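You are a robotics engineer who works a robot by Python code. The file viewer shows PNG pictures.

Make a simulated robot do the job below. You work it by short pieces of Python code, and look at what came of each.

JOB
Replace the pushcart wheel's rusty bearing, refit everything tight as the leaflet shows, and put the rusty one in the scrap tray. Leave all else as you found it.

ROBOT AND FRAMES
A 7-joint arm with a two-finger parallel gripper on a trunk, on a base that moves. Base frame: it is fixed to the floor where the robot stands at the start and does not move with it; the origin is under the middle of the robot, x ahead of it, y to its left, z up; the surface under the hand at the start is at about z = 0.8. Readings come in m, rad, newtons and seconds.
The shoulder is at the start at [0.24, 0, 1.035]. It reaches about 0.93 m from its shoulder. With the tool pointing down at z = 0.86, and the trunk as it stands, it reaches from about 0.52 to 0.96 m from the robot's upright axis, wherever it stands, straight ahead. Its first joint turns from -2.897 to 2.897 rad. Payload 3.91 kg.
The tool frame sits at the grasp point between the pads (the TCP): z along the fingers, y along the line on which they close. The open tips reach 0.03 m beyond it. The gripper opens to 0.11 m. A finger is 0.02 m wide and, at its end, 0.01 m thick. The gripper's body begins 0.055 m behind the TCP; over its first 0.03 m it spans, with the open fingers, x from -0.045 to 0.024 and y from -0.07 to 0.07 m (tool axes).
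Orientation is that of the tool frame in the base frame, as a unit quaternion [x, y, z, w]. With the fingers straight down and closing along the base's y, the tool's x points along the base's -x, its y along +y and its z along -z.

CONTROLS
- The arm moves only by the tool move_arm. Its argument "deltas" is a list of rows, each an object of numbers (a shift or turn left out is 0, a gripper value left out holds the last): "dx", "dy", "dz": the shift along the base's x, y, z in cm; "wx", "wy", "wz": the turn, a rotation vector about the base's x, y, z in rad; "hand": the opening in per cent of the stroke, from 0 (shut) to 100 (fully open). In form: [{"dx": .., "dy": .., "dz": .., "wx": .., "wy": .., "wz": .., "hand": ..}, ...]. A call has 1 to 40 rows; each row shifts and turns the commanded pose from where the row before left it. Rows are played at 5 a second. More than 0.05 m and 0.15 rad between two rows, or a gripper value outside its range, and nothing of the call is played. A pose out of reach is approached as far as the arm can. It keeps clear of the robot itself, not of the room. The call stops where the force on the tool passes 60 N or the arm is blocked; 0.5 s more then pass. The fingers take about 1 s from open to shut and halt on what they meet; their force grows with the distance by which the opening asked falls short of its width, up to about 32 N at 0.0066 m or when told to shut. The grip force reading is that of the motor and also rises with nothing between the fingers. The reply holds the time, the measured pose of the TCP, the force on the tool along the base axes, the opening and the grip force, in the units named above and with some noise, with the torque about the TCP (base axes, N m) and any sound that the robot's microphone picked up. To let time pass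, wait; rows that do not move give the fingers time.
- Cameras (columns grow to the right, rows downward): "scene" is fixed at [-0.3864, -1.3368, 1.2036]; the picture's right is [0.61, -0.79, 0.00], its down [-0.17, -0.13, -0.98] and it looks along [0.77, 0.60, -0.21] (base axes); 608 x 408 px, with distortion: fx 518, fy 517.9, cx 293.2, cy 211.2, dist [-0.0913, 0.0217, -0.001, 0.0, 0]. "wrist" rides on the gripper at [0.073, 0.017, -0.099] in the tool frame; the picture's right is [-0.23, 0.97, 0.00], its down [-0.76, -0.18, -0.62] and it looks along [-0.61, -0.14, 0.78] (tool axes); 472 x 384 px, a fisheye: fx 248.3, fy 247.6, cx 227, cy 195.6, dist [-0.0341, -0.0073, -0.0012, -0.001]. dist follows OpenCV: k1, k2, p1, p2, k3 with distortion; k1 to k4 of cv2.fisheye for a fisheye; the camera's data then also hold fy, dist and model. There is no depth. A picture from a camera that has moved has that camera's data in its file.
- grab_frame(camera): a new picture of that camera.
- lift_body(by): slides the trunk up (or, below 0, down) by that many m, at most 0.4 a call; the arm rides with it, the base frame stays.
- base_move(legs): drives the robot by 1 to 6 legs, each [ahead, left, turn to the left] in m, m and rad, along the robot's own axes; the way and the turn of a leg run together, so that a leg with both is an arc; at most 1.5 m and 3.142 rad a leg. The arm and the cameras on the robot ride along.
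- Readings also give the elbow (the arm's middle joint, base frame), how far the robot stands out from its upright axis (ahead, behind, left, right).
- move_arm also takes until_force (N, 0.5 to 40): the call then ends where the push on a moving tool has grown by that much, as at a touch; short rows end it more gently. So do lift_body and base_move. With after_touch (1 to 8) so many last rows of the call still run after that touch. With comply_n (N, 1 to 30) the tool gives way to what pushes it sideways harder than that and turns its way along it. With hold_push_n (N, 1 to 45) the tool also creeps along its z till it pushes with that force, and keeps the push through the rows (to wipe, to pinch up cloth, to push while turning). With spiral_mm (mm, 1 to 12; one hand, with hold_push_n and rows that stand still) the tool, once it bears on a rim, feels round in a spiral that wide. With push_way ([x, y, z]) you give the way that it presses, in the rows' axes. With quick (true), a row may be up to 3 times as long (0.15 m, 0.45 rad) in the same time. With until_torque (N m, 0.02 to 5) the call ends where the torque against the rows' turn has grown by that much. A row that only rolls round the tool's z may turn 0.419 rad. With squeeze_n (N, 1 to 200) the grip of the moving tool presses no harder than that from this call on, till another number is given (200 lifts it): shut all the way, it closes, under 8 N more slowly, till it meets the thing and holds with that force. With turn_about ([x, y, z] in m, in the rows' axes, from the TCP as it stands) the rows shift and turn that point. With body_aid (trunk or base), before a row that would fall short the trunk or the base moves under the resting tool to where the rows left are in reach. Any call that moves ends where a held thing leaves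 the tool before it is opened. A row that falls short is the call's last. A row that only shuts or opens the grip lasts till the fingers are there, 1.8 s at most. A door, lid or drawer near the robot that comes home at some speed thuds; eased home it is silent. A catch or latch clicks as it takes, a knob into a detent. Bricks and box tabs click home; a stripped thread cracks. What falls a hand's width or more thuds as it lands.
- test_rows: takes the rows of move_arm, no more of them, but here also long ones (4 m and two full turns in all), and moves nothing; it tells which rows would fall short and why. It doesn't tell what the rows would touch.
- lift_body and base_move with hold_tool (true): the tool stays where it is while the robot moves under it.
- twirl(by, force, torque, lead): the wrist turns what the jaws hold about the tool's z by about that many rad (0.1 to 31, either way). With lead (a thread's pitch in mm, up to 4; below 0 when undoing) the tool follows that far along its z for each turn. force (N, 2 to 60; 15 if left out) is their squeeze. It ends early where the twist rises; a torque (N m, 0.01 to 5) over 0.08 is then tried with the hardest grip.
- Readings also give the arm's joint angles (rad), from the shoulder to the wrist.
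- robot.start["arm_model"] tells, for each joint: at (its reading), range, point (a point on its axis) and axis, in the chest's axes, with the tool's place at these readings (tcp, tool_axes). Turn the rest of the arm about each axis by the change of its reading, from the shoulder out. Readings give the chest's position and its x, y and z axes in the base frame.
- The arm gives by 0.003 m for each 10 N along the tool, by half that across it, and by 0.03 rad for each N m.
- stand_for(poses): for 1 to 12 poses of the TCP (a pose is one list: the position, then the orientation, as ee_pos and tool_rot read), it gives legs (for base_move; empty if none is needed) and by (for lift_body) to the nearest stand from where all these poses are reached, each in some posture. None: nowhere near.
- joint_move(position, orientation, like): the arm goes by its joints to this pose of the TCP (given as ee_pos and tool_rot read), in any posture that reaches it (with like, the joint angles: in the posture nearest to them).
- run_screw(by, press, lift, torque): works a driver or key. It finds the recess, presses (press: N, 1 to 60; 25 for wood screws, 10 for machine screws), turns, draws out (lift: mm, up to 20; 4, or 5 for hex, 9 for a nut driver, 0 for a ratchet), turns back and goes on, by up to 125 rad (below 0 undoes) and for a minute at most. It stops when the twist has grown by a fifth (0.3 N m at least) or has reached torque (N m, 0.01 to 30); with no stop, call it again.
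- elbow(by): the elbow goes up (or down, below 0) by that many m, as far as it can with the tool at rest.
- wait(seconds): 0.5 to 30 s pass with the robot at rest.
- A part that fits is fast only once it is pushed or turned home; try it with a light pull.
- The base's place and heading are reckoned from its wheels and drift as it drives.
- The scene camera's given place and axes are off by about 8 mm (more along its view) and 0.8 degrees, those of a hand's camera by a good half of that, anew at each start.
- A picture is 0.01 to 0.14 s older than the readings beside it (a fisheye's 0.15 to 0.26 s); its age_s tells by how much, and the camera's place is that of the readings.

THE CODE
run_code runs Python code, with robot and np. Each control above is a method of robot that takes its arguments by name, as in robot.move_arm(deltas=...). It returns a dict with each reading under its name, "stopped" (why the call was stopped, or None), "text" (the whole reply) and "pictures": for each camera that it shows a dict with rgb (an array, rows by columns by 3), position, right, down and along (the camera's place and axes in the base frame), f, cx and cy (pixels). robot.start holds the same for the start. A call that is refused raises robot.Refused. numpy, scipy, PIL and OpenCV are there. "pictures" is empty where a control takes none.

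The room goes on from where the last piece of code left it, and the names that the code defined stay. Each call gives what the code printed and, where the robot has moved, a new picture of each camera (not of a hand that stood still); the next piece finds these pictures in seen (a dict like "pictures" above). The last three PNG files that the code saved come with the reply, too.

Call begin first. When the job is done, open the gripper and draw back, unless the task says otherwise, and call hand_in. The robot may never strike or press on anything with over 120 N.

Request:
begin()

```text
The code runs in /workdir/runs/start0.
time_s: 0.0
ee_pos: [0.4893, -0.1341, 1.1412]
tool_rot: [0.0, 1.0, 0.0, 0.0]
ft_force: [-0.5, 0.1, 0.5]
ft_torque: [0.0, 0.03, 0.04]
finger_gap: 0.11
grasp_force: 0.0
joint angles: [-0.642, 1.89, 0.784, 2.094, 0.834, 2.011, 1.384]
elbow: [0.5212, 0.1766, 1.1724]
trunk travel left (down, up): [-0.55, 0.132]
robot x, y, heading: [-0.0016, -0.0041, 0.002]
stands out: [0.593, 0.34, 0.34, 0.34]
chest position: [0.1405, -0.0009, 1.0359]
chest axes: [[1.0, 0.0, 0.0], [0.0, 1.0, 0.0], [0.0, 0.0, 1.0]]
at 0 s; pictures: scene, wrist
```

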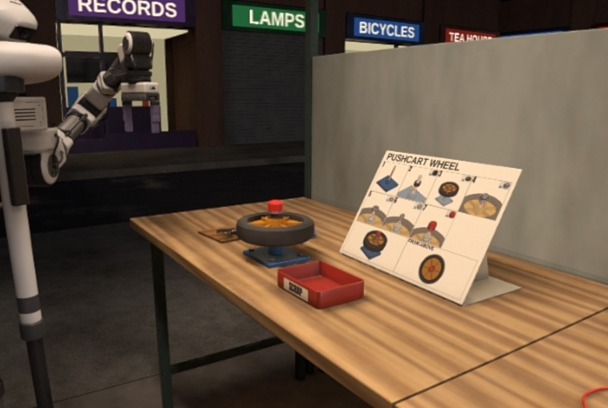

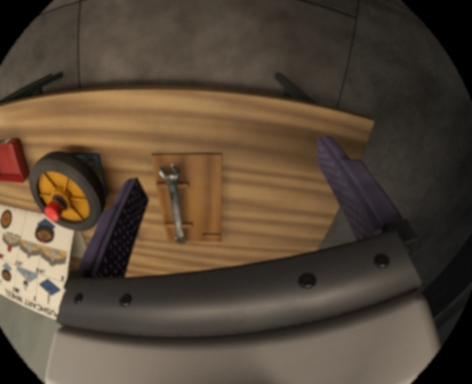

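```python
import numpy as np, cv2
from PIL import Image
print(robot.start.keys())
for k,v in robot.start.items():
    if k not in('pictures',): print(k, v)
for c,p in robot.start['pictures'].items():
    print(c,{k:v for k,v in p.items() if k!='rgb'})
im=Image.fromarray(robot.start['pictures']['scene']['rgb'])
im.crop((180,130,540,330)).resize((1440,800),Image.LANCZOS).save('a.png')
im=Image.fromarray(robot.start['pictures']['wrist']['rgb'])
im.resize((1416,1152),Image.LANCZOS).save('b.png')
```

```text
dict_keys(['stopped', 'text', 'time_s', 'ee_pos', 'tool_rot', 'ft_force', 'ft_torque', 'finger_gap', 'grasp_force', 'joint angles', 'elbow', 'trunk travel left (down, up)', 'robot x, y, heading', 'stands out', 'chest position', 'chest axes', 'pictures', 'arm_model'])
stopped None
text time_s: 0.0
ee_pos: [0.4893, -0.1341, 1.1412]
tool_rot: [0.0, 1.0, 0.0, 0.0]
ft_force: [-0.5, 0.1, 0.5]
ft_torque: [0.0, 0.03, 0.04]
finger_gap: 0.11
grasp_force: 0.0
joint angles: [-0.642, 1.89, 0.784, 2.094, 0.834, 2.011, 1.384]
elbow: [0.5212, 0.1766, 1.1724]
trunk travel left (down, up): [-0.55, 0.132]
robot x, y, heading: [-0.0016, -0.0041, 0.002]
stands out: [0.593, 0.34, 0.34, 0.34]
chest position: [0.1405, -0.0009, 1.0359]
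chest axes: [[1.0, 0.0, 0.0], [0.0, 1.0, 0.0], [0.0, 0.0, 1.0]]
time_s 0.0
ee_pos [0.4893, -0.1341, 1.1412]
tool_rot [0.0, 1.0, 0.0, 0.0]
ft_force [-0.5, 0.1, 0.5]
ft_torque [0.0, 0.03, 0.04]
finger_gap 0.11
grasp_force 0.0
joint angles [-0.642, 1.89, 0.784, 2.094, 0.834, 2.011, 1.384]
elbow [0.5212, 0.1766, 1.1724]
trunk travel left (down, up) [-0.55, 0.132]
robot x, y, heading [-0.0016, -0.0041, 0.002]
stands out [0.593, 0.34, 0.34, 0.34]
chest position [0.1405, -0.0009, 1.0359]
chest axes [[1.0, 0.0, 0.0], [0.0, 1.0, 0.0], [0.0, 0.0, 1.0]]
arm_model {'at': [-0.64228, 1.89072, 0.7833, 2.0944, 0.83357, 2.00992, 1.38352], 'range': [[-2.86234, 2.86234], [-1.15192, 2.16421], [-2.56563, 2.56563], [0.03491, 2.56563], [-2.86234, 2.86234], [-2.00713, 2.00713], [-3.00197, 3.00197]], 'point': [[0.1, 0.0, 0.1], [0.1, 0.0, 0.0], [0.1821, 0.0614, 0.034], [0.3823, 0.1801, 0.1369], [0.3904, 0.0827, 0.2074], [0.3491, -0.135, 0.3115], [0.3491, -0.135, 0.2415]], 'axis': [[0.0, 0.0, -1.0], [0.5991, -0.8007, 0.0], [0.7601, 0.5687, 0.3144], [0.6021, -0.4345, -0.6698], [-0.1685, -0.8892, 0.4253], [0.9825, -0.1861, 0.0003], [0.0003, -0.0002, -1.0]], 'slides': [False, False, False, False, False, False, False], 'tcp': [0.3492, -0.135, 0.1065], 'tool_axes': [[-1.0, -0.0001, -0.0003], [-0.0001, 1.0, -0.0002], [0.0003, -0.0002, -1.0]]}
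scene {'position': array([-0.3864, -1.3368,  1.2036]), 'right': array([ 0.612 , -0.7909,  0.    ]), 'down': array([-0.165 , -0.1277, -0.978 ]), 'along': array([ 0.7735,  0.5985, -0.2086]), 'f': 518.0, 'cx': 293.2, 'cy': 211.2, 'fy': 517.9, 'dist': array([-0.0913,  0.0217, -0.001 ,  0.    ,  0.    ]), 'model': 'radial', 'age_s': 0.088}
wrist {'position': array([ 0.4158, -0.1194,  1.2418]), 'right': array([ 2.273e-01,  9.739e-01, -8.000e-04]), 'down': array([ 0.7614, -0.1771,  0.6237]), 'along': array([ 0.6072, -0.1424, -0.7817]), 'f': 248.3, 'cx': 227.0, 'cy': 195.6, 'fy': 247.6, 'dist': array([-0.0341, -0.0073, -0.0012, -0.001 ]), 'model': 'fisheye', 'age_s': 0.19}
at 0 s; pictures: a.png, b.png
```

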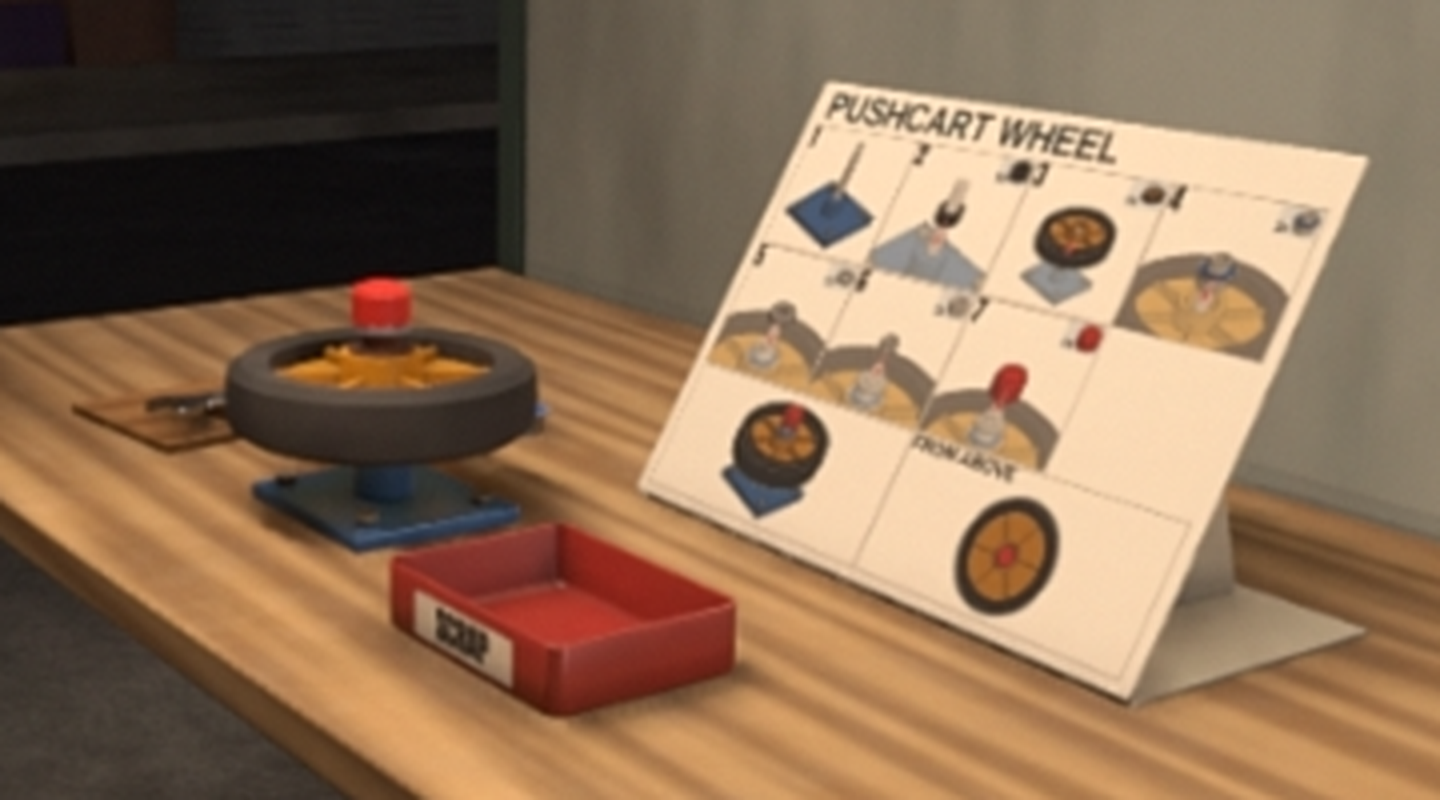

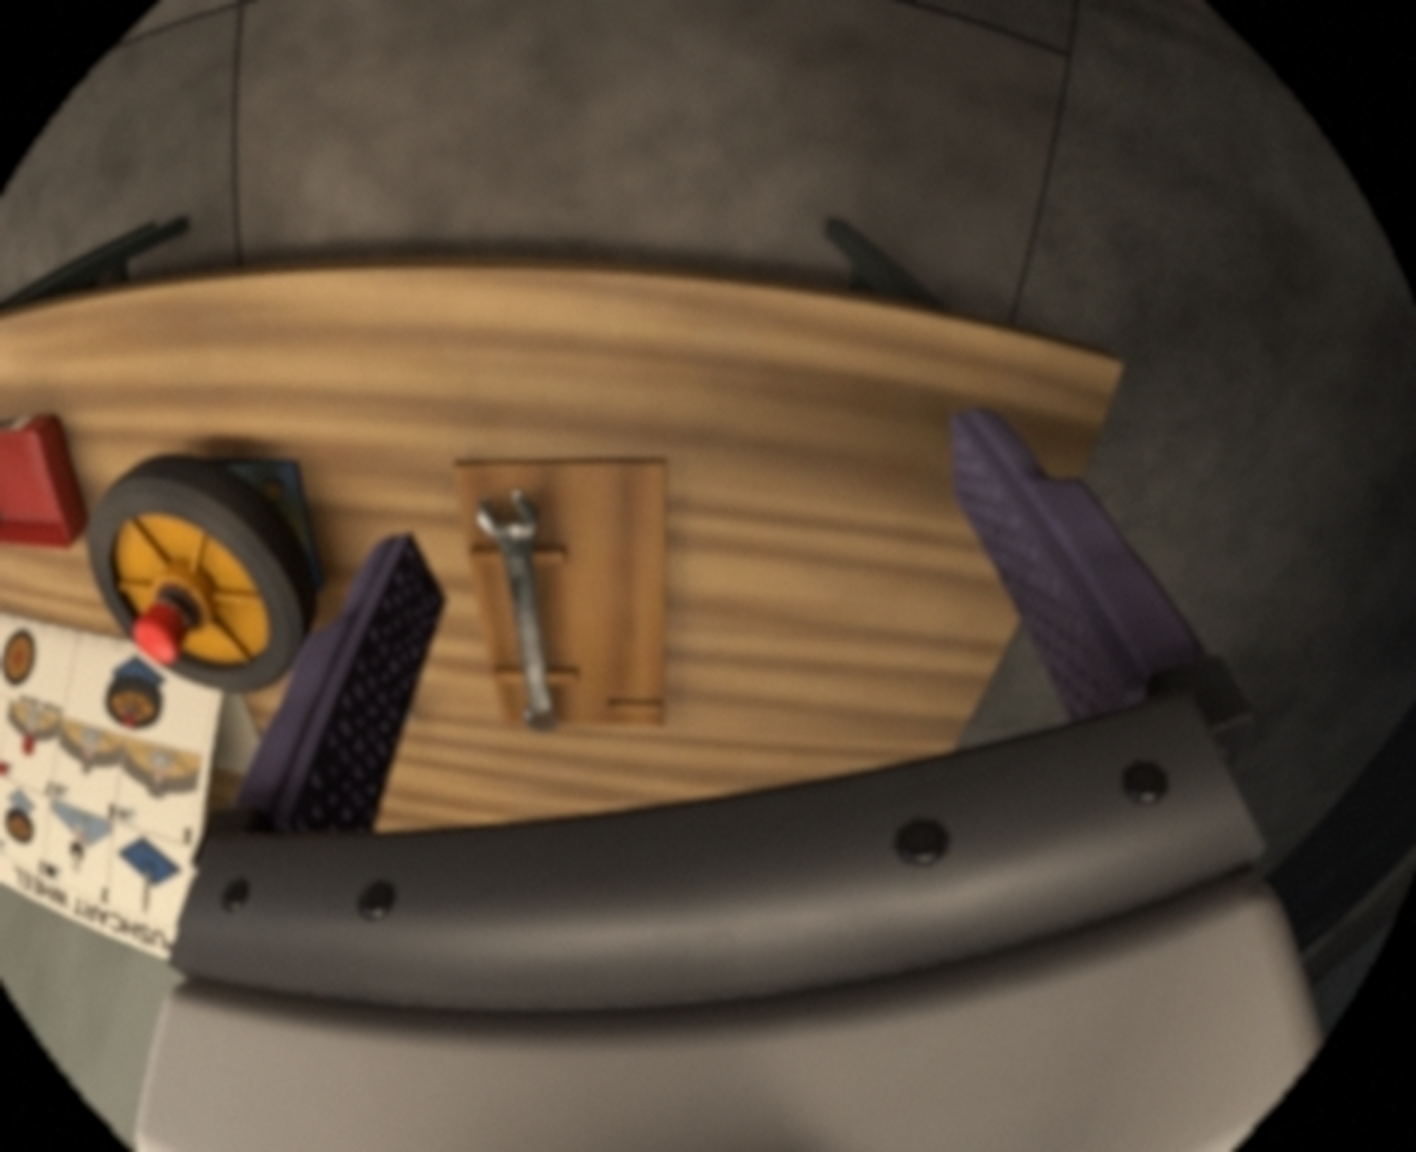

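```python
from scipy.spatial.transform import Rotation as Rot
import time
def Kof(p): return np.array([[p['f'],0,p['cx']],[0,p['fy'],p['cy']],[0,0,1.]])
def Rc(p): return np.stack([p['right'],p['down'],p['along']],1)
def ray(p,u,v):
    pt=np.array([[[u,v]]],float)
    if p['model']=='fisheye':
        x=(u-p['cx'])/p['f']; y=(v-p['cy'])/p['fy']; td=np.hypot(x,y); k=p['dist']; t=td
        for i in range(20):
            t=td/(1+k[0]*t**2+k[1]*t**4+k[2]*t**6+k[3]*t**8)
        d=np.array([np.sin(t)*x/max(td,1e-9),np.sin(t)*y/max(td,1e-9),np.cos(t)])
    else:
        n=cv2.undistortPoints(pt,Kof(p),np.array(p['dist']))[0,0]
        d=np.array([n[0],n[1],1.])
    d=Rc(p)@d
    return d/np.linalg.norm(d)
def onz(p,u,v,z):
    d=ray(p,u,v); o=np.array(p['position']); return o+d*(z-o[2])/d[2]
def proj(p,X):
    X=np.atleast_2d(np.array(X,float)); c=(X-np.array(p['position']))@Rc(p)
    if p['model']=='fisheye':
        r=np.hypot(c[:,0],c[:,1]); t=np.arctan2(r,c[:,2]); k=p['dist']
        td=t*(1+k[0]*t**2+k[1]*t**4+k[2]*t**6+k[3]*t**8)
        s=td/np.maximum(r,1e-12)
        return np.stack([p['cx']+p['f']*c[:,0]*s,p['cy']+p['fy']*c[:,1]*s],1)
    return cv2.projectPoints(c,np.zeros(3),np.zeros(3),Kof(p),np.array(p['dist']))[0][:,0]
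def tri(obs):
    A=np.zeros((3,3));b=np.zeros(3)
    for p,u,v in obs:
        d=ray(p,u,v);M=np.eye(3)-np.outer(d,d);A+=M;b+=M@np.array(p['position'])
    X=np.linalg.solve(A,b)
    return X,[np.round(proj(p,X)[0]-[u,v],1) for p,u,v in obs]
np.set_printoptions(precision=4,suppress=True,linewidth=150)
S0=robot.start['pictures']['scene'];W0=robot.start['pictures']['wrist']
print('cap',tri([(S0,275,203),(W0,53,213)]))
for n,(u,v) in dict(basefront=(269,266),baseleft=(243,253),baseright=(310,258),tray1=(318,308),tray2=(278,287),tray3=(364,297),leafL=(340,253),leafR=(463,305),board=(198,232),board2=(222,242),tablecorner=(130,219),tabc2=(303,197),blue=(315,233)).items():
    print(n,onz(S0,u,v,0.8))
for n,(u,v) in dict(b1=(152,154),b2=(222,153),b3=(222,240),sp_head=(169,172),sp_end=(180,239),corner=(374,121),edge=(150,88)).items():
    print(n,onz(W0,u,v,0.8))
```

```text
cap (array([ 0.6024, -0.5154,  0.9529]), [array([ 0.6, -0.8]), array([ 0.3, -1.2])])
basefront [ 0.5538 -0.5329  0.8   ]
baseleft [ 0.5967 -0.4039  0.8   ]
baseright [ 0.6712 -0.5743  0.8   ]
tray1 [ 0.4081 -0.7846  0.8   ]
tray2 [ 0.4519 -0.6456  0.8   ]
tray3 [ 0.5156 -0.8275  0.8   ]
leafL [ 0.7578 -0.612   0.8   ]
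leafR [ 0.5976 -1.0121  0.8   ]
board [ 0.6777 -0.134   0.8   ]
board2 [ 0.6409 -0.2786  0.8   ]
tablecorner [0.6542 0.1941 0.8   ]
tabc2 [ 1.3667 -0.0335  0.8   ]
blue [ 0.8938 -0.4323  0.8   ]
b1 [ 0.6148 -0.3272  0.8   ]
b2 [ 0.6491 -0.1846  0.8   ]
b3 [ 0.9054 -0.2479  0.8   ]
sp_head [ 0.6668 -0.3072  0.8   ]
sp_end [ 0.8777 -0.3591  0.8   ]
corner [0.6315 0.1512 0.8   ]
edge [ 0.4797 -0.2801  0.8   ]
at 0 s; pictures: none, as the robot has not moved
```

```python
r=robot.base_move(legs=[[-0.05,-0.28,0],[0,0,-0.33]])
print(r['text'])
```

```text
time_s: 3.7
ee_pos: [0.3649, -0.5759, 1.1423]
tool_rot: [0.167, 0.986, 0.001, 0.0]
ft_force: [-1.3, -0.2, -0.1]
ft_torque: [0.0, 0.0, 0.03]
finger_gap: 0.11
grasp_force: 0.2
joint angles: [-0.642, 1.892, 0.784, 2.094, 0.833, 2.011, 1.384]
elbow: [0.4989, -0.2891, 1.1729]
trunk travel left (down, up): [-0.55, 0.132]
robot x, y, heading: [-0.0474, -0.2852, -0.333]
stands out: [0.593, 0.34, 0.34, 0.34]
chest position: [0.0798, -0.3331, 1.0355]
chest axes: [[0.9441, -0.3298, 0.0], [0.3298, 0.9441, 0.0008], [-0.0002, -0.0007, 1.0]]
at 4 s; pictures: scene, wrist
```

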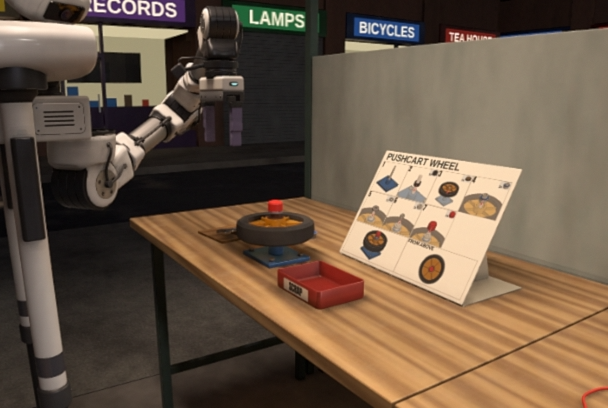

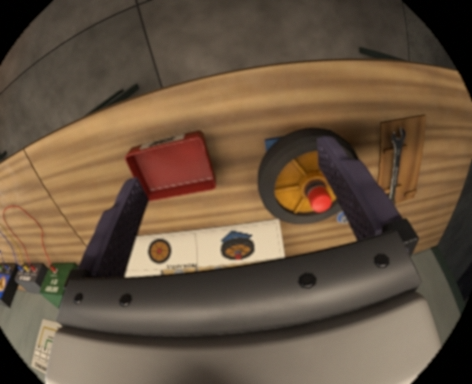

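```python
ST={'r':r}
def upd(r):
    ST['r']=r; return r
def pose():
    r=ST['r']; return np.array(r['ee_pos'],float),Rot.from_quat(r['tool_rot'])
def brief(r):
    R=Rot.from_quat(r['tool_rot']).as_matrix()
    print('t',r['time_s'],'pos',r['ee_pos'],'z',np.round(R[:,2],3),'yaw%.3f'%np.arctan2(-R[0,1],R[1,1]),'F',r['ft_force'],'T',r['ft_torque'],'gap',r['finger_gap'],'gf',r['grasp_force'],'stop',r['stopped'])
def down(yaw,pitch=0.,roll=0.):
    # fingers down; yaw about base z; pitch>0 leans the fingers forward
    return Rot.from_euler('z',yaw)*Rot.from_euler('y',-pitch)*Rot.from_euler('x',roll)*Rot.from_quat([0,1,0,0])
def rows_to(p,R=None,hand=None,step=0.03,rstep=0.12,frm=None):
    p0,R0=frm if frm is not None else pose()
    d=np.array(p,float)-p0
    w=(R*R0.inv()).as_rotvec() if R is not None else np.zeros(3)
    n=int(max(1,np.ceil(np.linalg.norm(d)/step),np.ceil(np.linalg.norm(w)/rstep)))
    rows=[dict(dx=d[0]*100/n,dy=d[1]*100/n,dz=d[2]*100/n,wx=w[0]/n,wy=w[1]/n,wz=w[2]/n) for i in range(n)]
    rows=[{k:float(v) for k,v in q.items()} for q in rows]
    if hand is not None: rows[0]['hand']=float(hand)
    return rows
def mv(rows,**kw):
    r=upd(robot.move_arm(deltas=rows,**kw)); return r
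def goto(p,R=None,hand=None,step=0.03,rstep=0.12,quiet=False,**kw):
    rows=rows_to(p,R,hand,step,rstep)
    while rows:
        r=mv(rows[:40],**kw); rows=rows[40:]
        if r['stopped']: break
    if not quiet: brief(r)
    return r
def snap(cam='wrist'):
    r=robot.grab_frame(camera=cam); return r['pictures'][cam]
def big(p,name,box=None,s=3,rot=False):
    im=Image.fromarray(p['rgb'])
    if box: im=im.crop(box)
    im=im.resize((int(im.width*s),int(im.height*s)),Image.BICUBIC)
    if rot: im=im.rotate(180)
    im.save(name)
W1=seen['wrist']
print(tri([(S0,340,253),(W1,285,257)]),tri([(S0,275,203),(W0,53,213),(W1,321,203)]))
rows=rows_to([0.60,-0.79,1.06],down(-0.36,0.6))
print(robot.test_rows(deltas=rows)['text'])
```

```text
(array([ 0.7442, -0.6525,  0.8519]), [array([ 10.6, -15.1]), array([ -0. , -20.1])]) (array([ 0.5987, -0.5282,  0.9494]), [array([3.6, 1.4]), array([-3.4, -2.9]), array([ 7.3, -0.2])])
every row is in reach
at 4 s; pictures: scene, wrist
```

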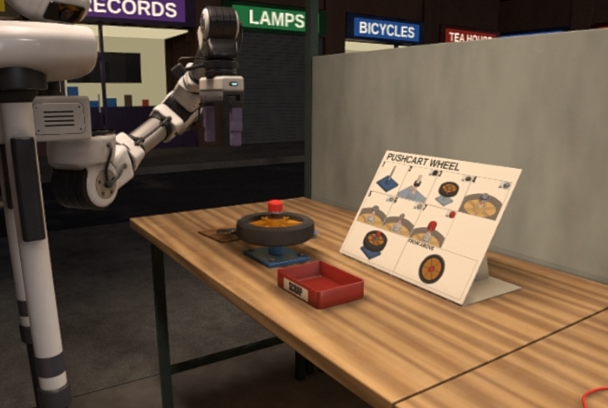

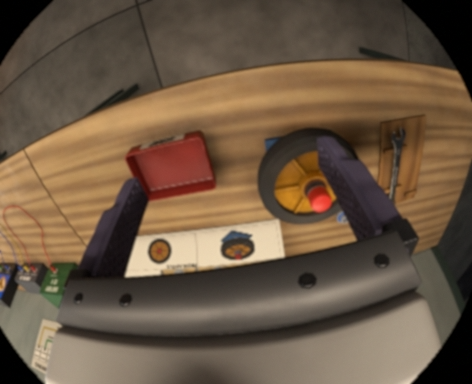

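```python
r=goto([0.58,-0.78,1.06],down(-0.36,0.6))
robot.wait(seconds=0.5)
W2=snap(); big(W2,'a.png',s=3,rot=True)
```

```text
t 6.4 pos [0.5799, -0.7807, 1.059] z [ 0.528 -0.196 -0.827] yaw-0.361 F [-0.3, 0.2, -0.7] T [-0.01, 0.01, -0.04] gap 0.11 gf 0.1 stop None
at 7 s; pictures: scene, wrist, a.png
```

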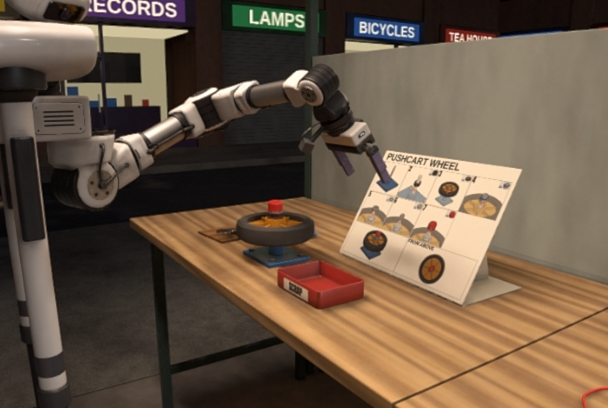

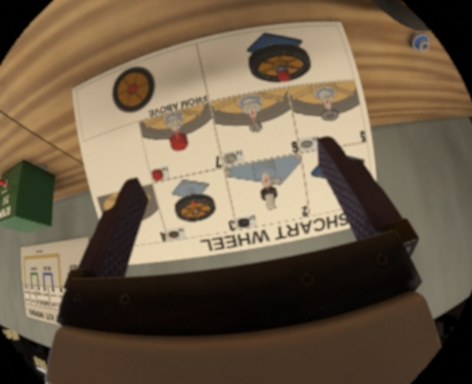

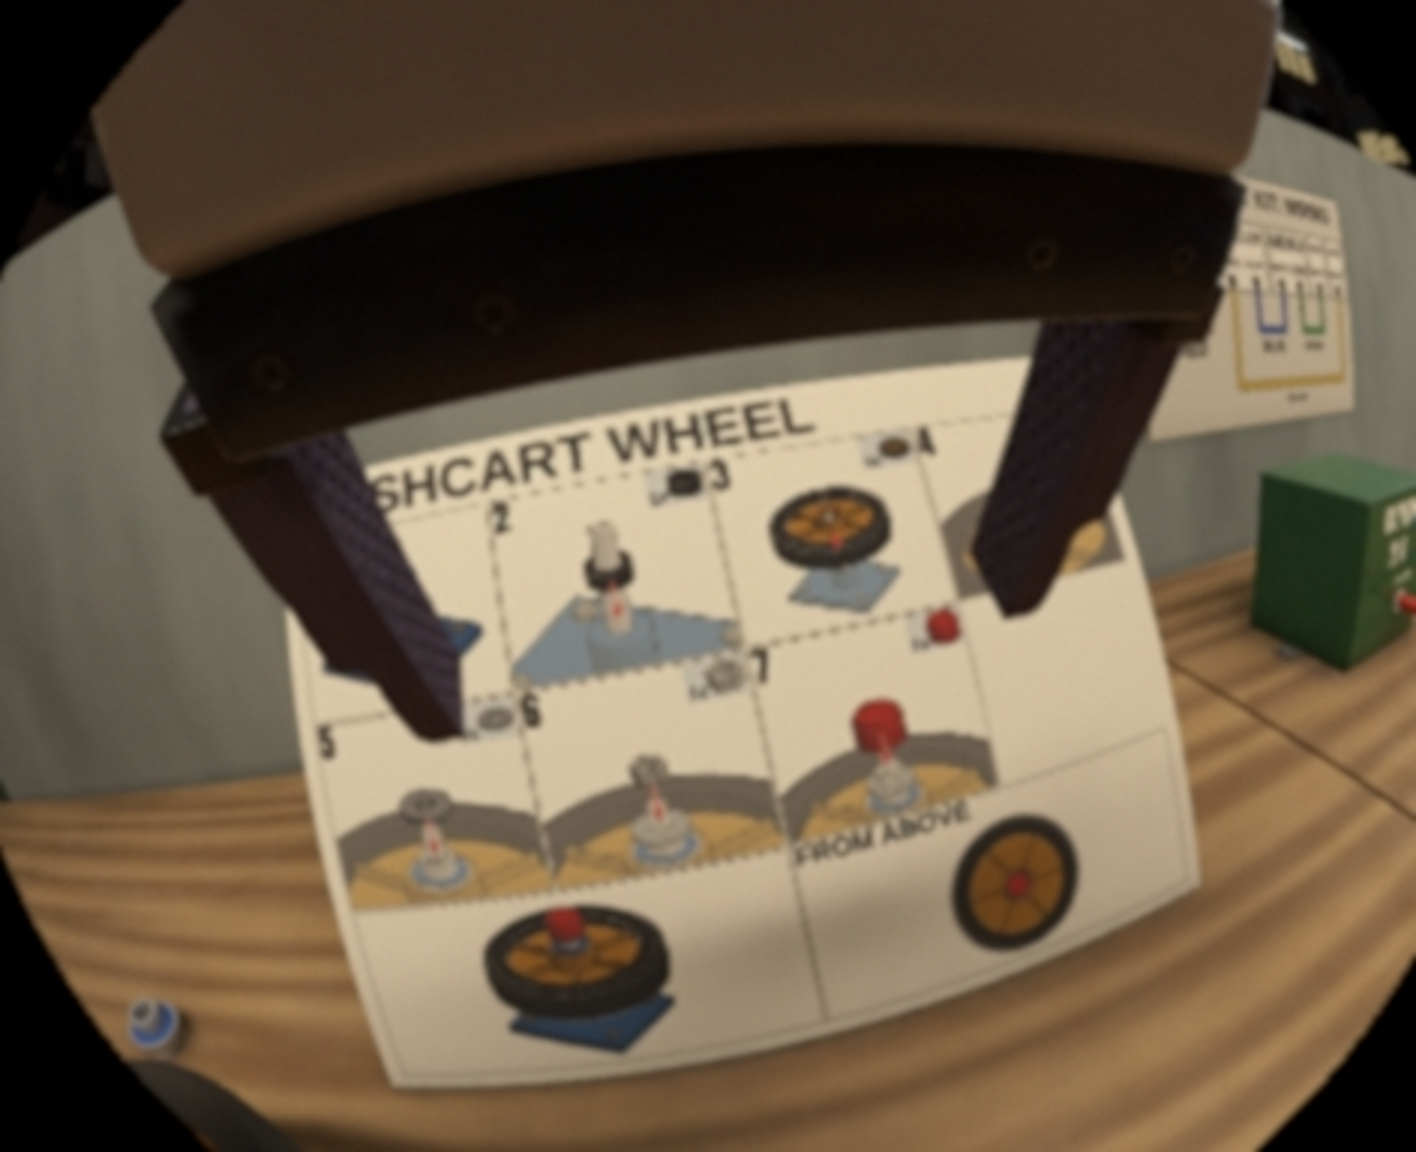

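```python
S1=seen['scene']
A=tri([(S1,340,253),(W2,340,22),(W1,281,220)]);B=tri([(S1,463,305),(W2,72,89)]);C=tri([(S1,522,169),(W2,115,262)])
print(A,B,C)
print('from above',tri([(S1,431.5,269),(W2,132.5,89),(W1,160,250)]))
print('cap7',tri([(S1,432.5,225.5),(W2,179,142)]))
print('sp2',tri([(S1,417.5,183.5),(W2,268.5,194)]))
print('newb',tri([(W1,342,217),(W2,421,42)]))
```

```text
(array([ 0.7151, -0.6437,  0.819 ]), [array([ 1.6, -1.2]), array([-0. , -1.2]), array([ 0.4, -1.2])]) (array([ 0.5678, -1.0246,  0.8158]), [array([ 1.5, -1.4]), array([ 0.1, -2.4])]) (array([ 0.7051, -1.0765,  1.0711]), [array([-0.1,  0.6]), array([0.1, 0.8])])
from above (array([ 0.6212, -0.9325,  0.8574]), [array([ 1.2, -1.1]), array([-3.9, -2.2]), array([2.2, 0.4])])
cap7 (array([ 0.6866, -0.9003,  0.9342]), [array([ 0.4, -0.6]), array([-0. , -1.2])])
sp2 (array([ 0.7625, -0.8248,  1.0112]), [array([ 0.1, -0.2]), array([-0.1, -0.4])])
newb (array([ 0.7774, -0.5062,  0.8411]), [array([0.1, 0.3]), array([-0.2, -0.5])])
at 7 s; pictures: none, as the robot has not moved
```

```python
nL=np.cross(B[0]-A[0],C[0]-B[0]);nL/=np.linalg.norm(nL)
if nL[2]<0:nL=-nL
print(nL)
def undist(p,target,name,f=900,size=(1000,800),up=np.array([0,0,1.])):
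    z=np.array(target)-np.array(p['position']);z/=np.linalg.norm(z)
    x=np.cross(z,up);x/=np.linalg.norm(x);y=np.cross(z,x)
    u,v=np.meshgrid(np.arange(size[0])-size[0]/2,np.arange(size[1])-size[1]/2)
    X=np.array(p['position'])+(z+u[...,None]*x/f+v[...,None]*y/f).reshape(-1,3)
    m=proj(p,X).reshape(size[1],size[0],2).astype(np.float32)
    im=cv2.remap(p['rgb'],m[...,0],m[...,1],cv2.INTER_CUBIC)
    if name: Image.fromarray(im).save(name)
    return im
def avgsnap(n=3):
    ps=[snap() for i in range(n)]
    p=dict(ps[-1]);p['rgb']=np.mean([q['rgb'].astype(float) for q in ps],0).round().astype(np.uint8)
    for k in('position','right','down','along'): p[k]=np.mean([q[k] for q in ps],0)
    return p
for nm,t in (('a.png',np.array([0.69,-0.97,0.99])),('b.png',np.array([0.70,-0.87,0.94])),('c.png',np.array([0.745,-0.76,0.94]))):
    goto(t+nL*0.08,down(-0.36,0.6)); robot.wait(seconds=0.5)
    p=avgsnap(); undist(p,t,nm,f=1000)
```

```text
[-0.8099  0.3092  0.4984]
t 8.5 pos [0.626, -0.9454, 1.0298] z [ 0.529 -0.199 -0.825] yaw-0.360 F [0.2, -1.0, 0.5] T [0.0, 0.01, 0.04] gap 0.11 gf 0.0 stop None
t 10.2 pos [0.6359, -0.8444, 0.9797] z [ 0.532 -0.201 -0.822] yaw-0.359 F [0.0, -0.3, 0.6] T [-0.02, -0.02, -0.02] gap 0.11 gf 0.0 stop None
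t 12.0 pos [0.6808, -0.7356, 0.9798] z [ 0.523 -0.202 -0.828] yaw-0.361 F [-0.5, 0.3, -0.3] T [0.01, 0.0, -0.02] gap 0.11 gf 0.0 stop None
at 13 s; pictures: scene, wrist, a.png, b.png, c.png
```

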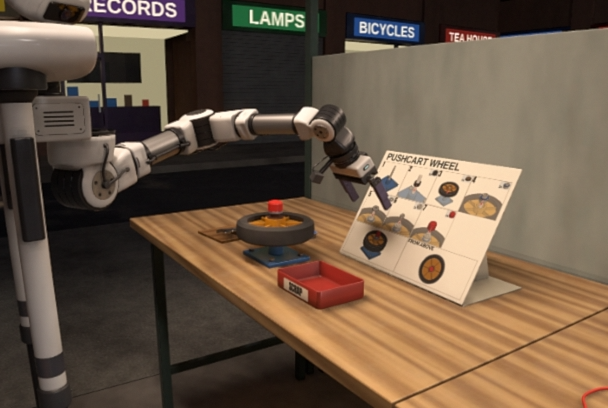

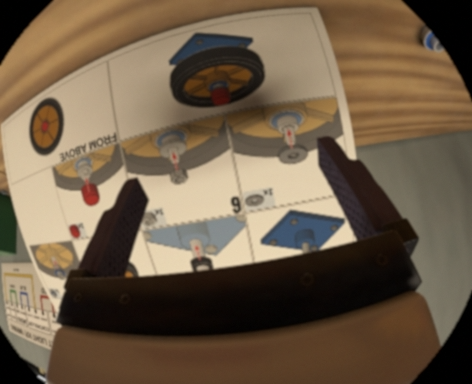

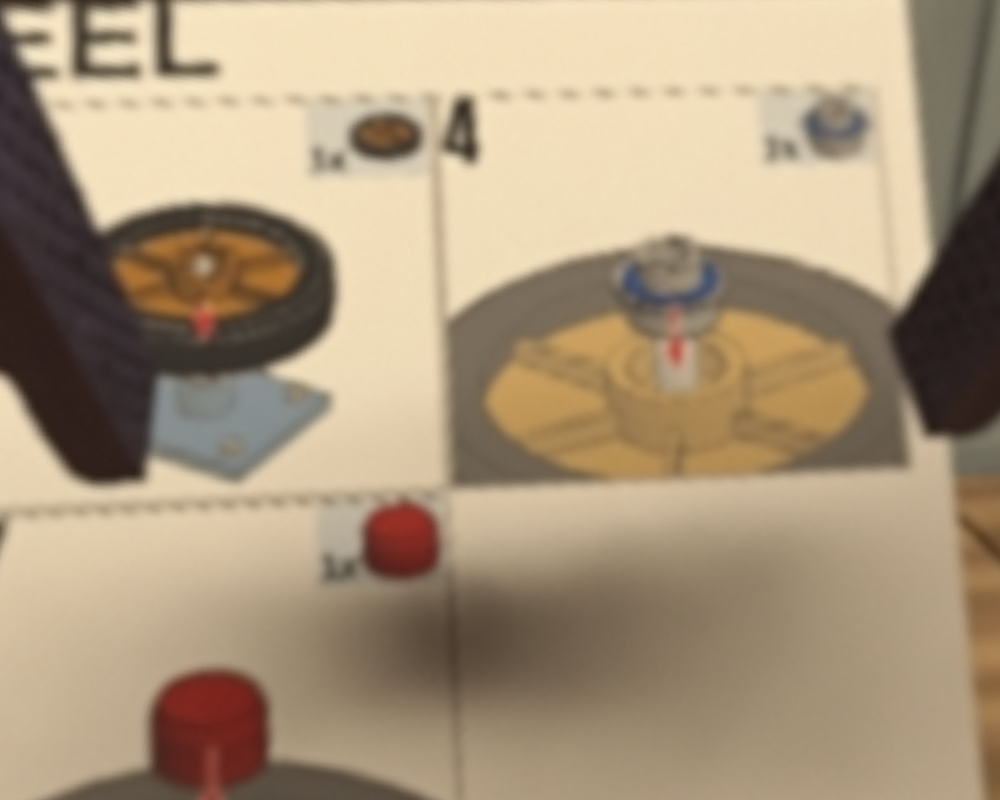

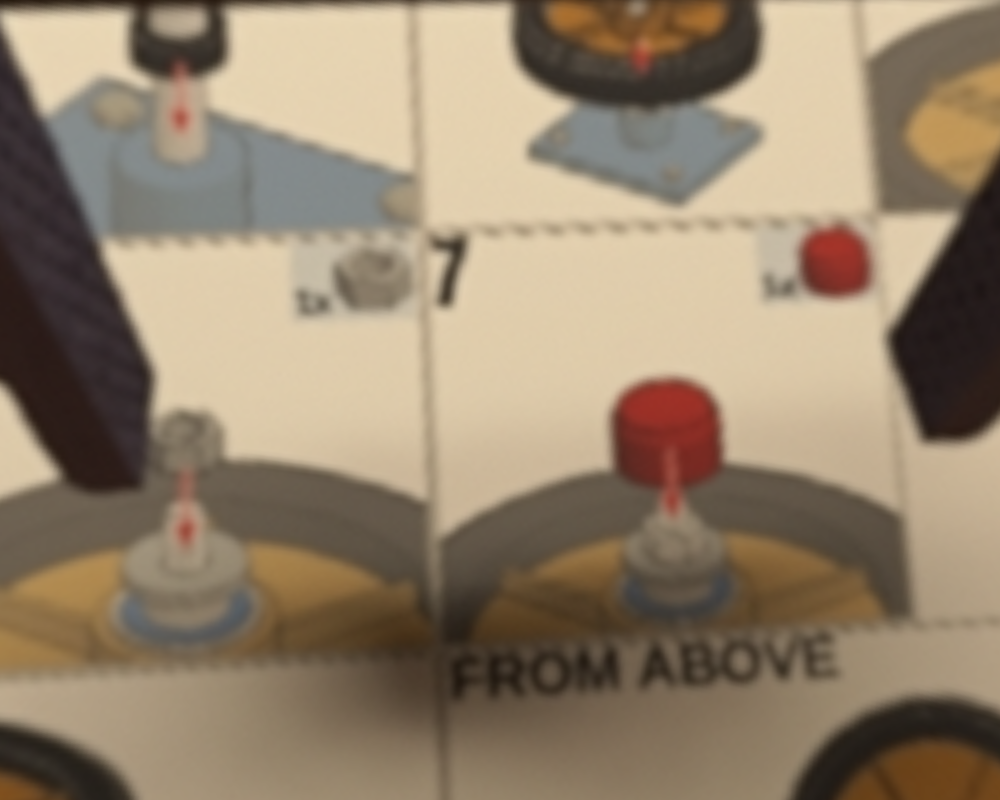

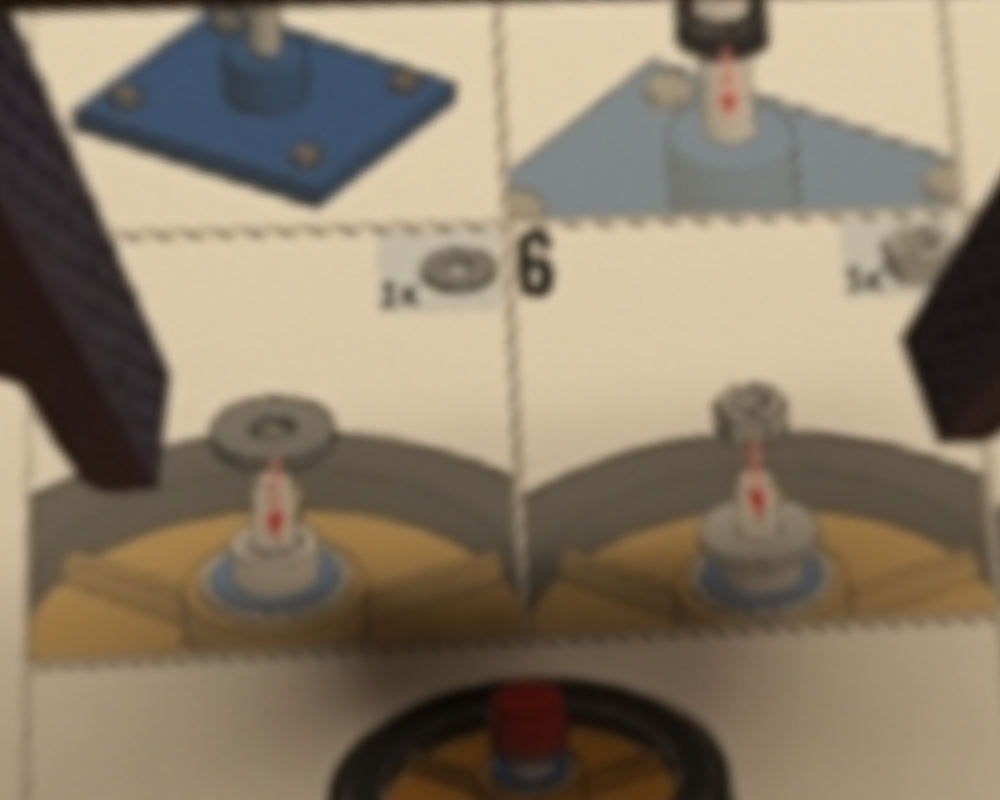

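```python
Y0=-0.333
fw=np.array([np.cos(Y0),np.sin(Y0),0]); lf=np.array([-np.sin(Y0),np.cos(Y0),0]); UP=np.array([0,0,1.])
def shot(n=3):
    r=upd(robot.wait(seconds=0.5)); p=avgsnap(n); p['ee']=np.array(r['ee_pos']);p['q']=np.array(r['tool_rot']); return p
goto([0.62,-0.72,1.08],down(Y0,0.3))
goto([0.60,-0.53,1.05],down(Y0,0.0))
V1=shot(); big(V1,'a.png',box=(60,0,420,290),s=3.5)
goto([0.73,-0.44,1.02],down(Y0,0.0))
V2=shot(); big(V2,'b.png',box=(60,0,420,290),s=3.5)
```

```text
t 13.8 pos [0.6187, -0.7187, 1.0827] z [ 0.283 -0.094 -0.954] yaw-0.337 F [-0.2, -0.2, -0.2] T [0.01, 0.03, 0.0] gap 0.11 gf 0.0 stop None
t 15.6 pos [0.5998, -0.5284, 1.0461] z [ 0.006 -0.003 -1.   ] yaw-0.334 F [-0.2, 0.2, -0.2] T [0.04, 0.01, -0.01] gap 0.11 gf 0.1 stop None
t 17.7 pos [0.7299, -0.4432, 1.0209] z [-0.005 -0.003 -1.   ] yaw-0.332 F [-0.5, -0.9, 0.8] T [0.0, 0.02, -0.02] gap 0.11 gf 0.1 stop None
at 18 s; pictures: scene, wrist, a.png, b.png
```

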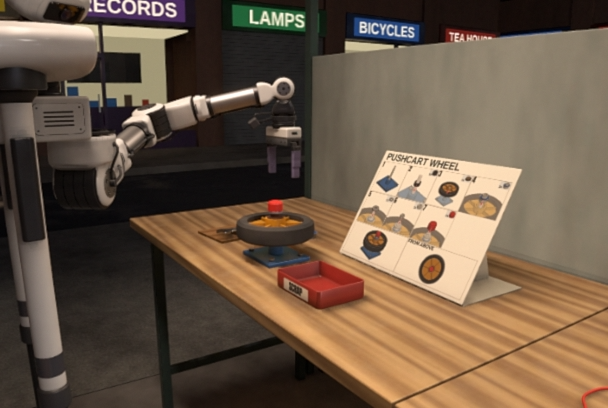

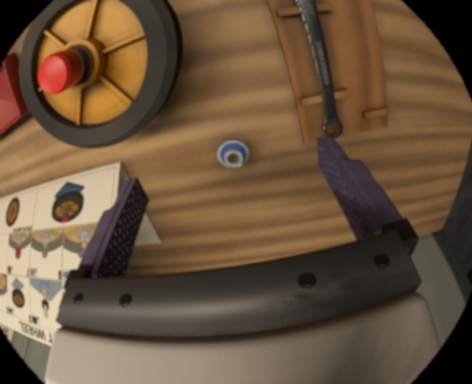

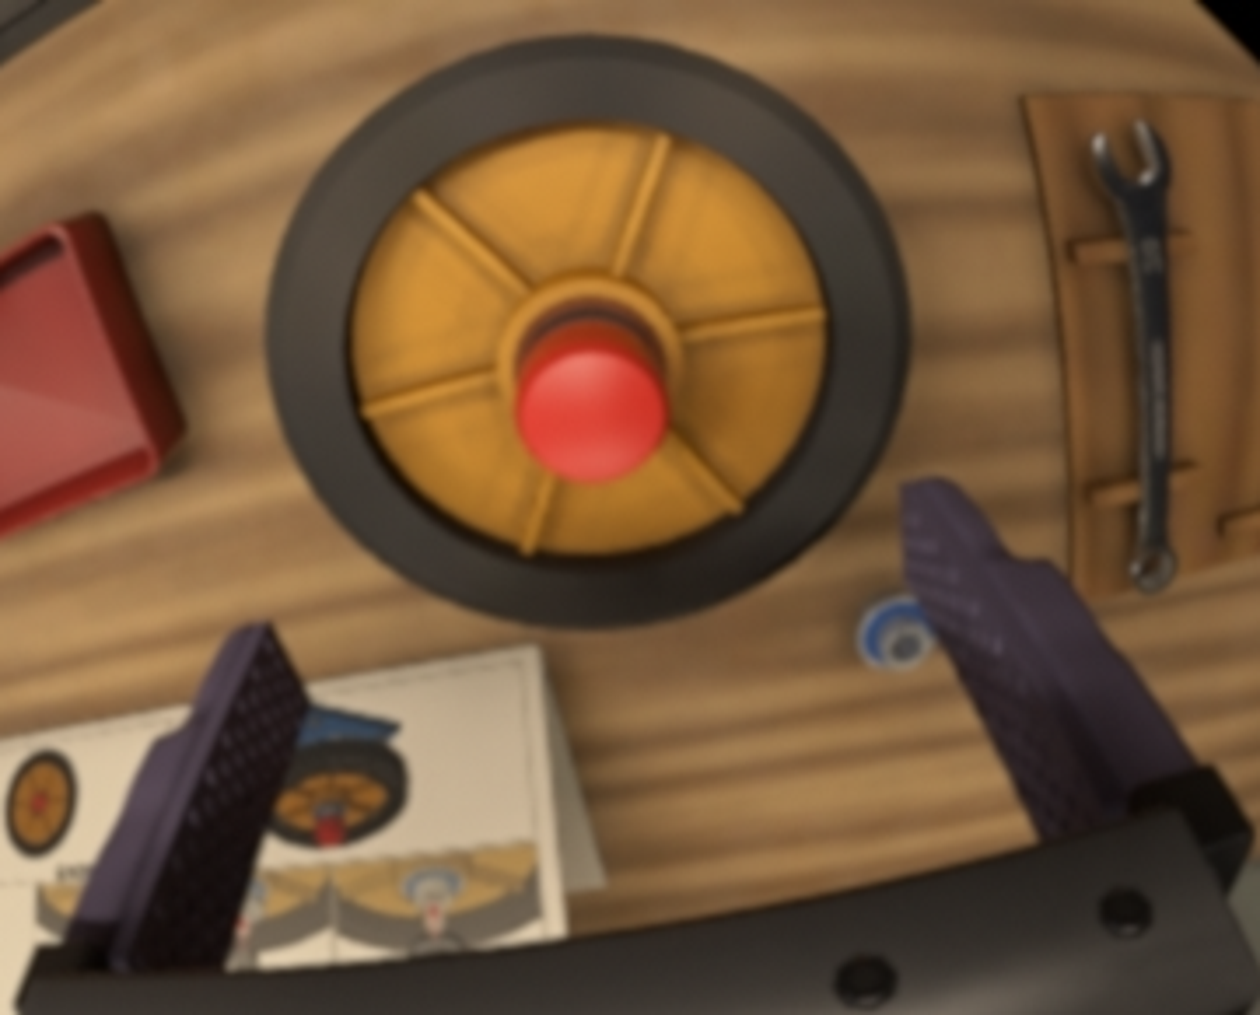

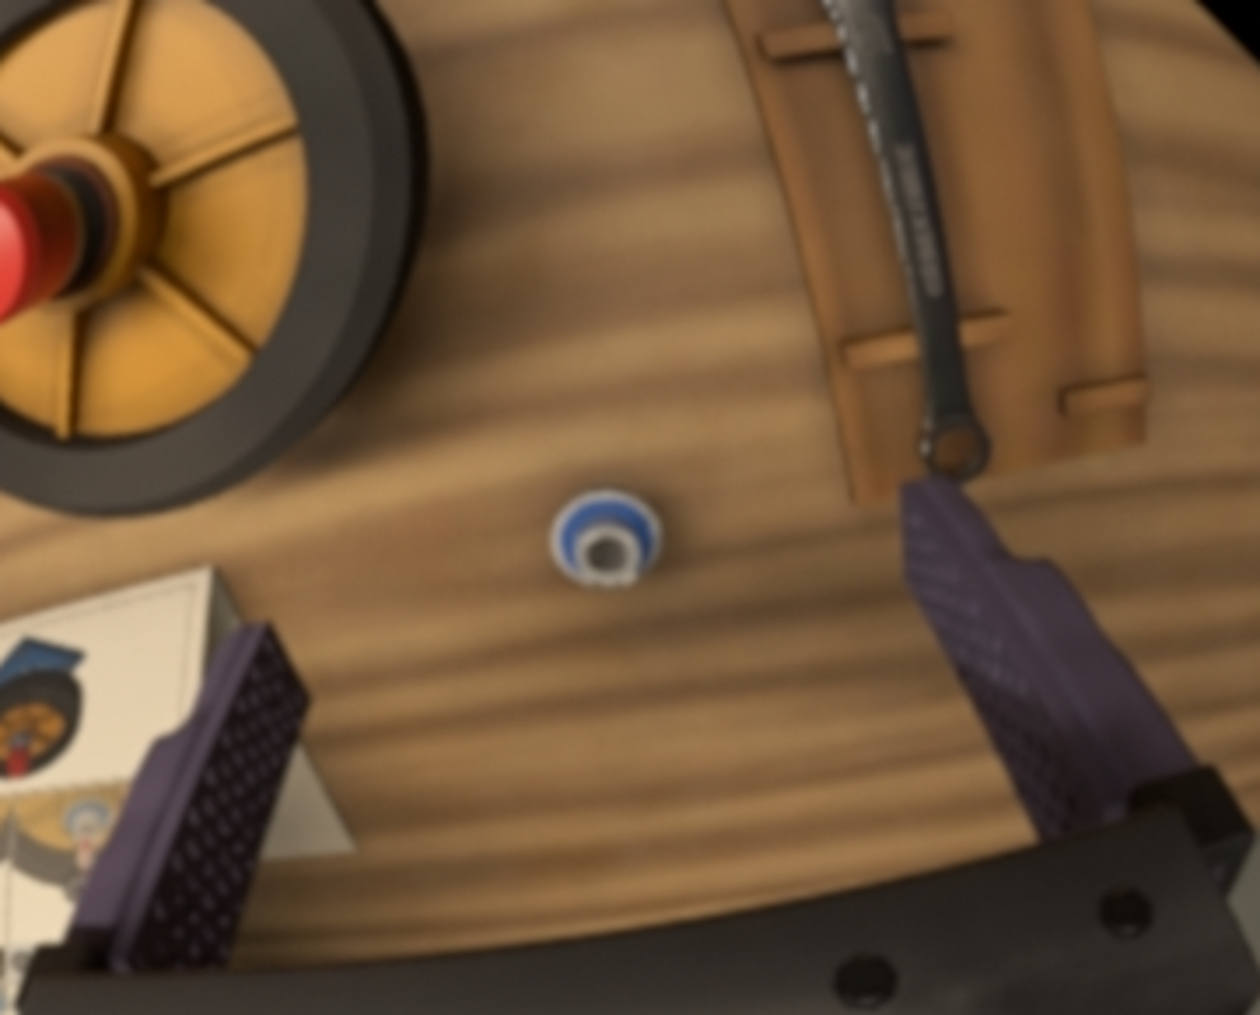

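```python
print(ST['r']['joint angles'])
views=[V1,V2]
cw=np.array([0.597,-0.525,0])
goto([0.60,-0.525,1.03],down(Y0))
for yaw,dz,off in ((0,1.01,-0.02),(0.8,1.02,-0.02),(1.6,1.02,0.0),(-0.8,1.02,-0.02),(-1.6,1.02,0.0)):
    d=np.array([np.cos(Y0+yaw),np.sin(Y0+yaw),0])
    r=goto(cw+d*off+UP*dz,down(Y0+yaw),rstep=0.14); print(r['joint angles'])
    views.append(shot())
ims=[v['rgb'] for v in views[1:]]
Image.fromarray(np.vstack([np.hstack(ims[:3]),np.hstack(ims[3:6])])).save('a.png')
```

```text
[-0.939, 1.848, 1.384, 1.414, 1.316, 1.791, 2.604]
t 19.8 pos [0.6016, -0.5253, 1.0322] z [-0.    -0.002 -1.   ] yaw-0.327 F [-0.9, 0.2, -0.3] T [-0.05, -0.04, -0.01] gap 0.11 gf 0.0 stop None
t 20.5 pos [0.5773, -0.5164, 1.0085] z [ 0.006  0.001 -1.   ] yaw-0.338 F [0.2, -0.5, 0.4] T [-0.02, -0.01, -0.03] gap 0.11 gf 0.1 stop None
[-1.007, 1.876, 1.297, 1.939, 1.192, 1.705, 2.145]
t 22.8 pos [0.5797, -0.5345, 1.0212] z [-0.002  0.001 -1.   ] yaw0.464 F [0.8, 0.3, -0.3] T [-0.04, 0.03, -0.01] gap 0.11 gf 0.1 stop None
[-0.972, 1.953, 1.332, 1.892, 1.129, 1.662, 1.354]
t 24.8 pos [0.5969, -0.5245, 1.021] z [ 0.002 -0.006 -1.   ] yaw1.270 F [-0.3, 0.0, -0.2] T [-0.01, 0.0, 0.02] gap 0.11 gf 0.1 stop None
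[-0.986, 1.951, 1.34, 1.852, 1.14, 1.665, 0.604]
t 29.4 pos [0.5872, -0.5067, 1.0209] z [ 0.002 -0.001 -1.   ] yaw-1.131 F [0.7, -0.2, -1.5] T [-0.04, -0.04, 0.0] gap 0.11 gf 0.1 stop None
[-0.995, 1.806, 1.223, 1.899, 1.23, 1.81, 2.95]
t 30.8 pos [0.5862, -0.51, 1.0213] z [ 0.  0. -1.] yaw-1.253 F [0.4, -0.6, 0.1] T [0.01, -0.01, -0.05] gap 0.11 gf 0.1 stop None
[-0.902, 1.62, 1.086, 1.895, 1.358, 2.009, 3.009]
at 31 s; pictures: scene, wrist, a.png
```

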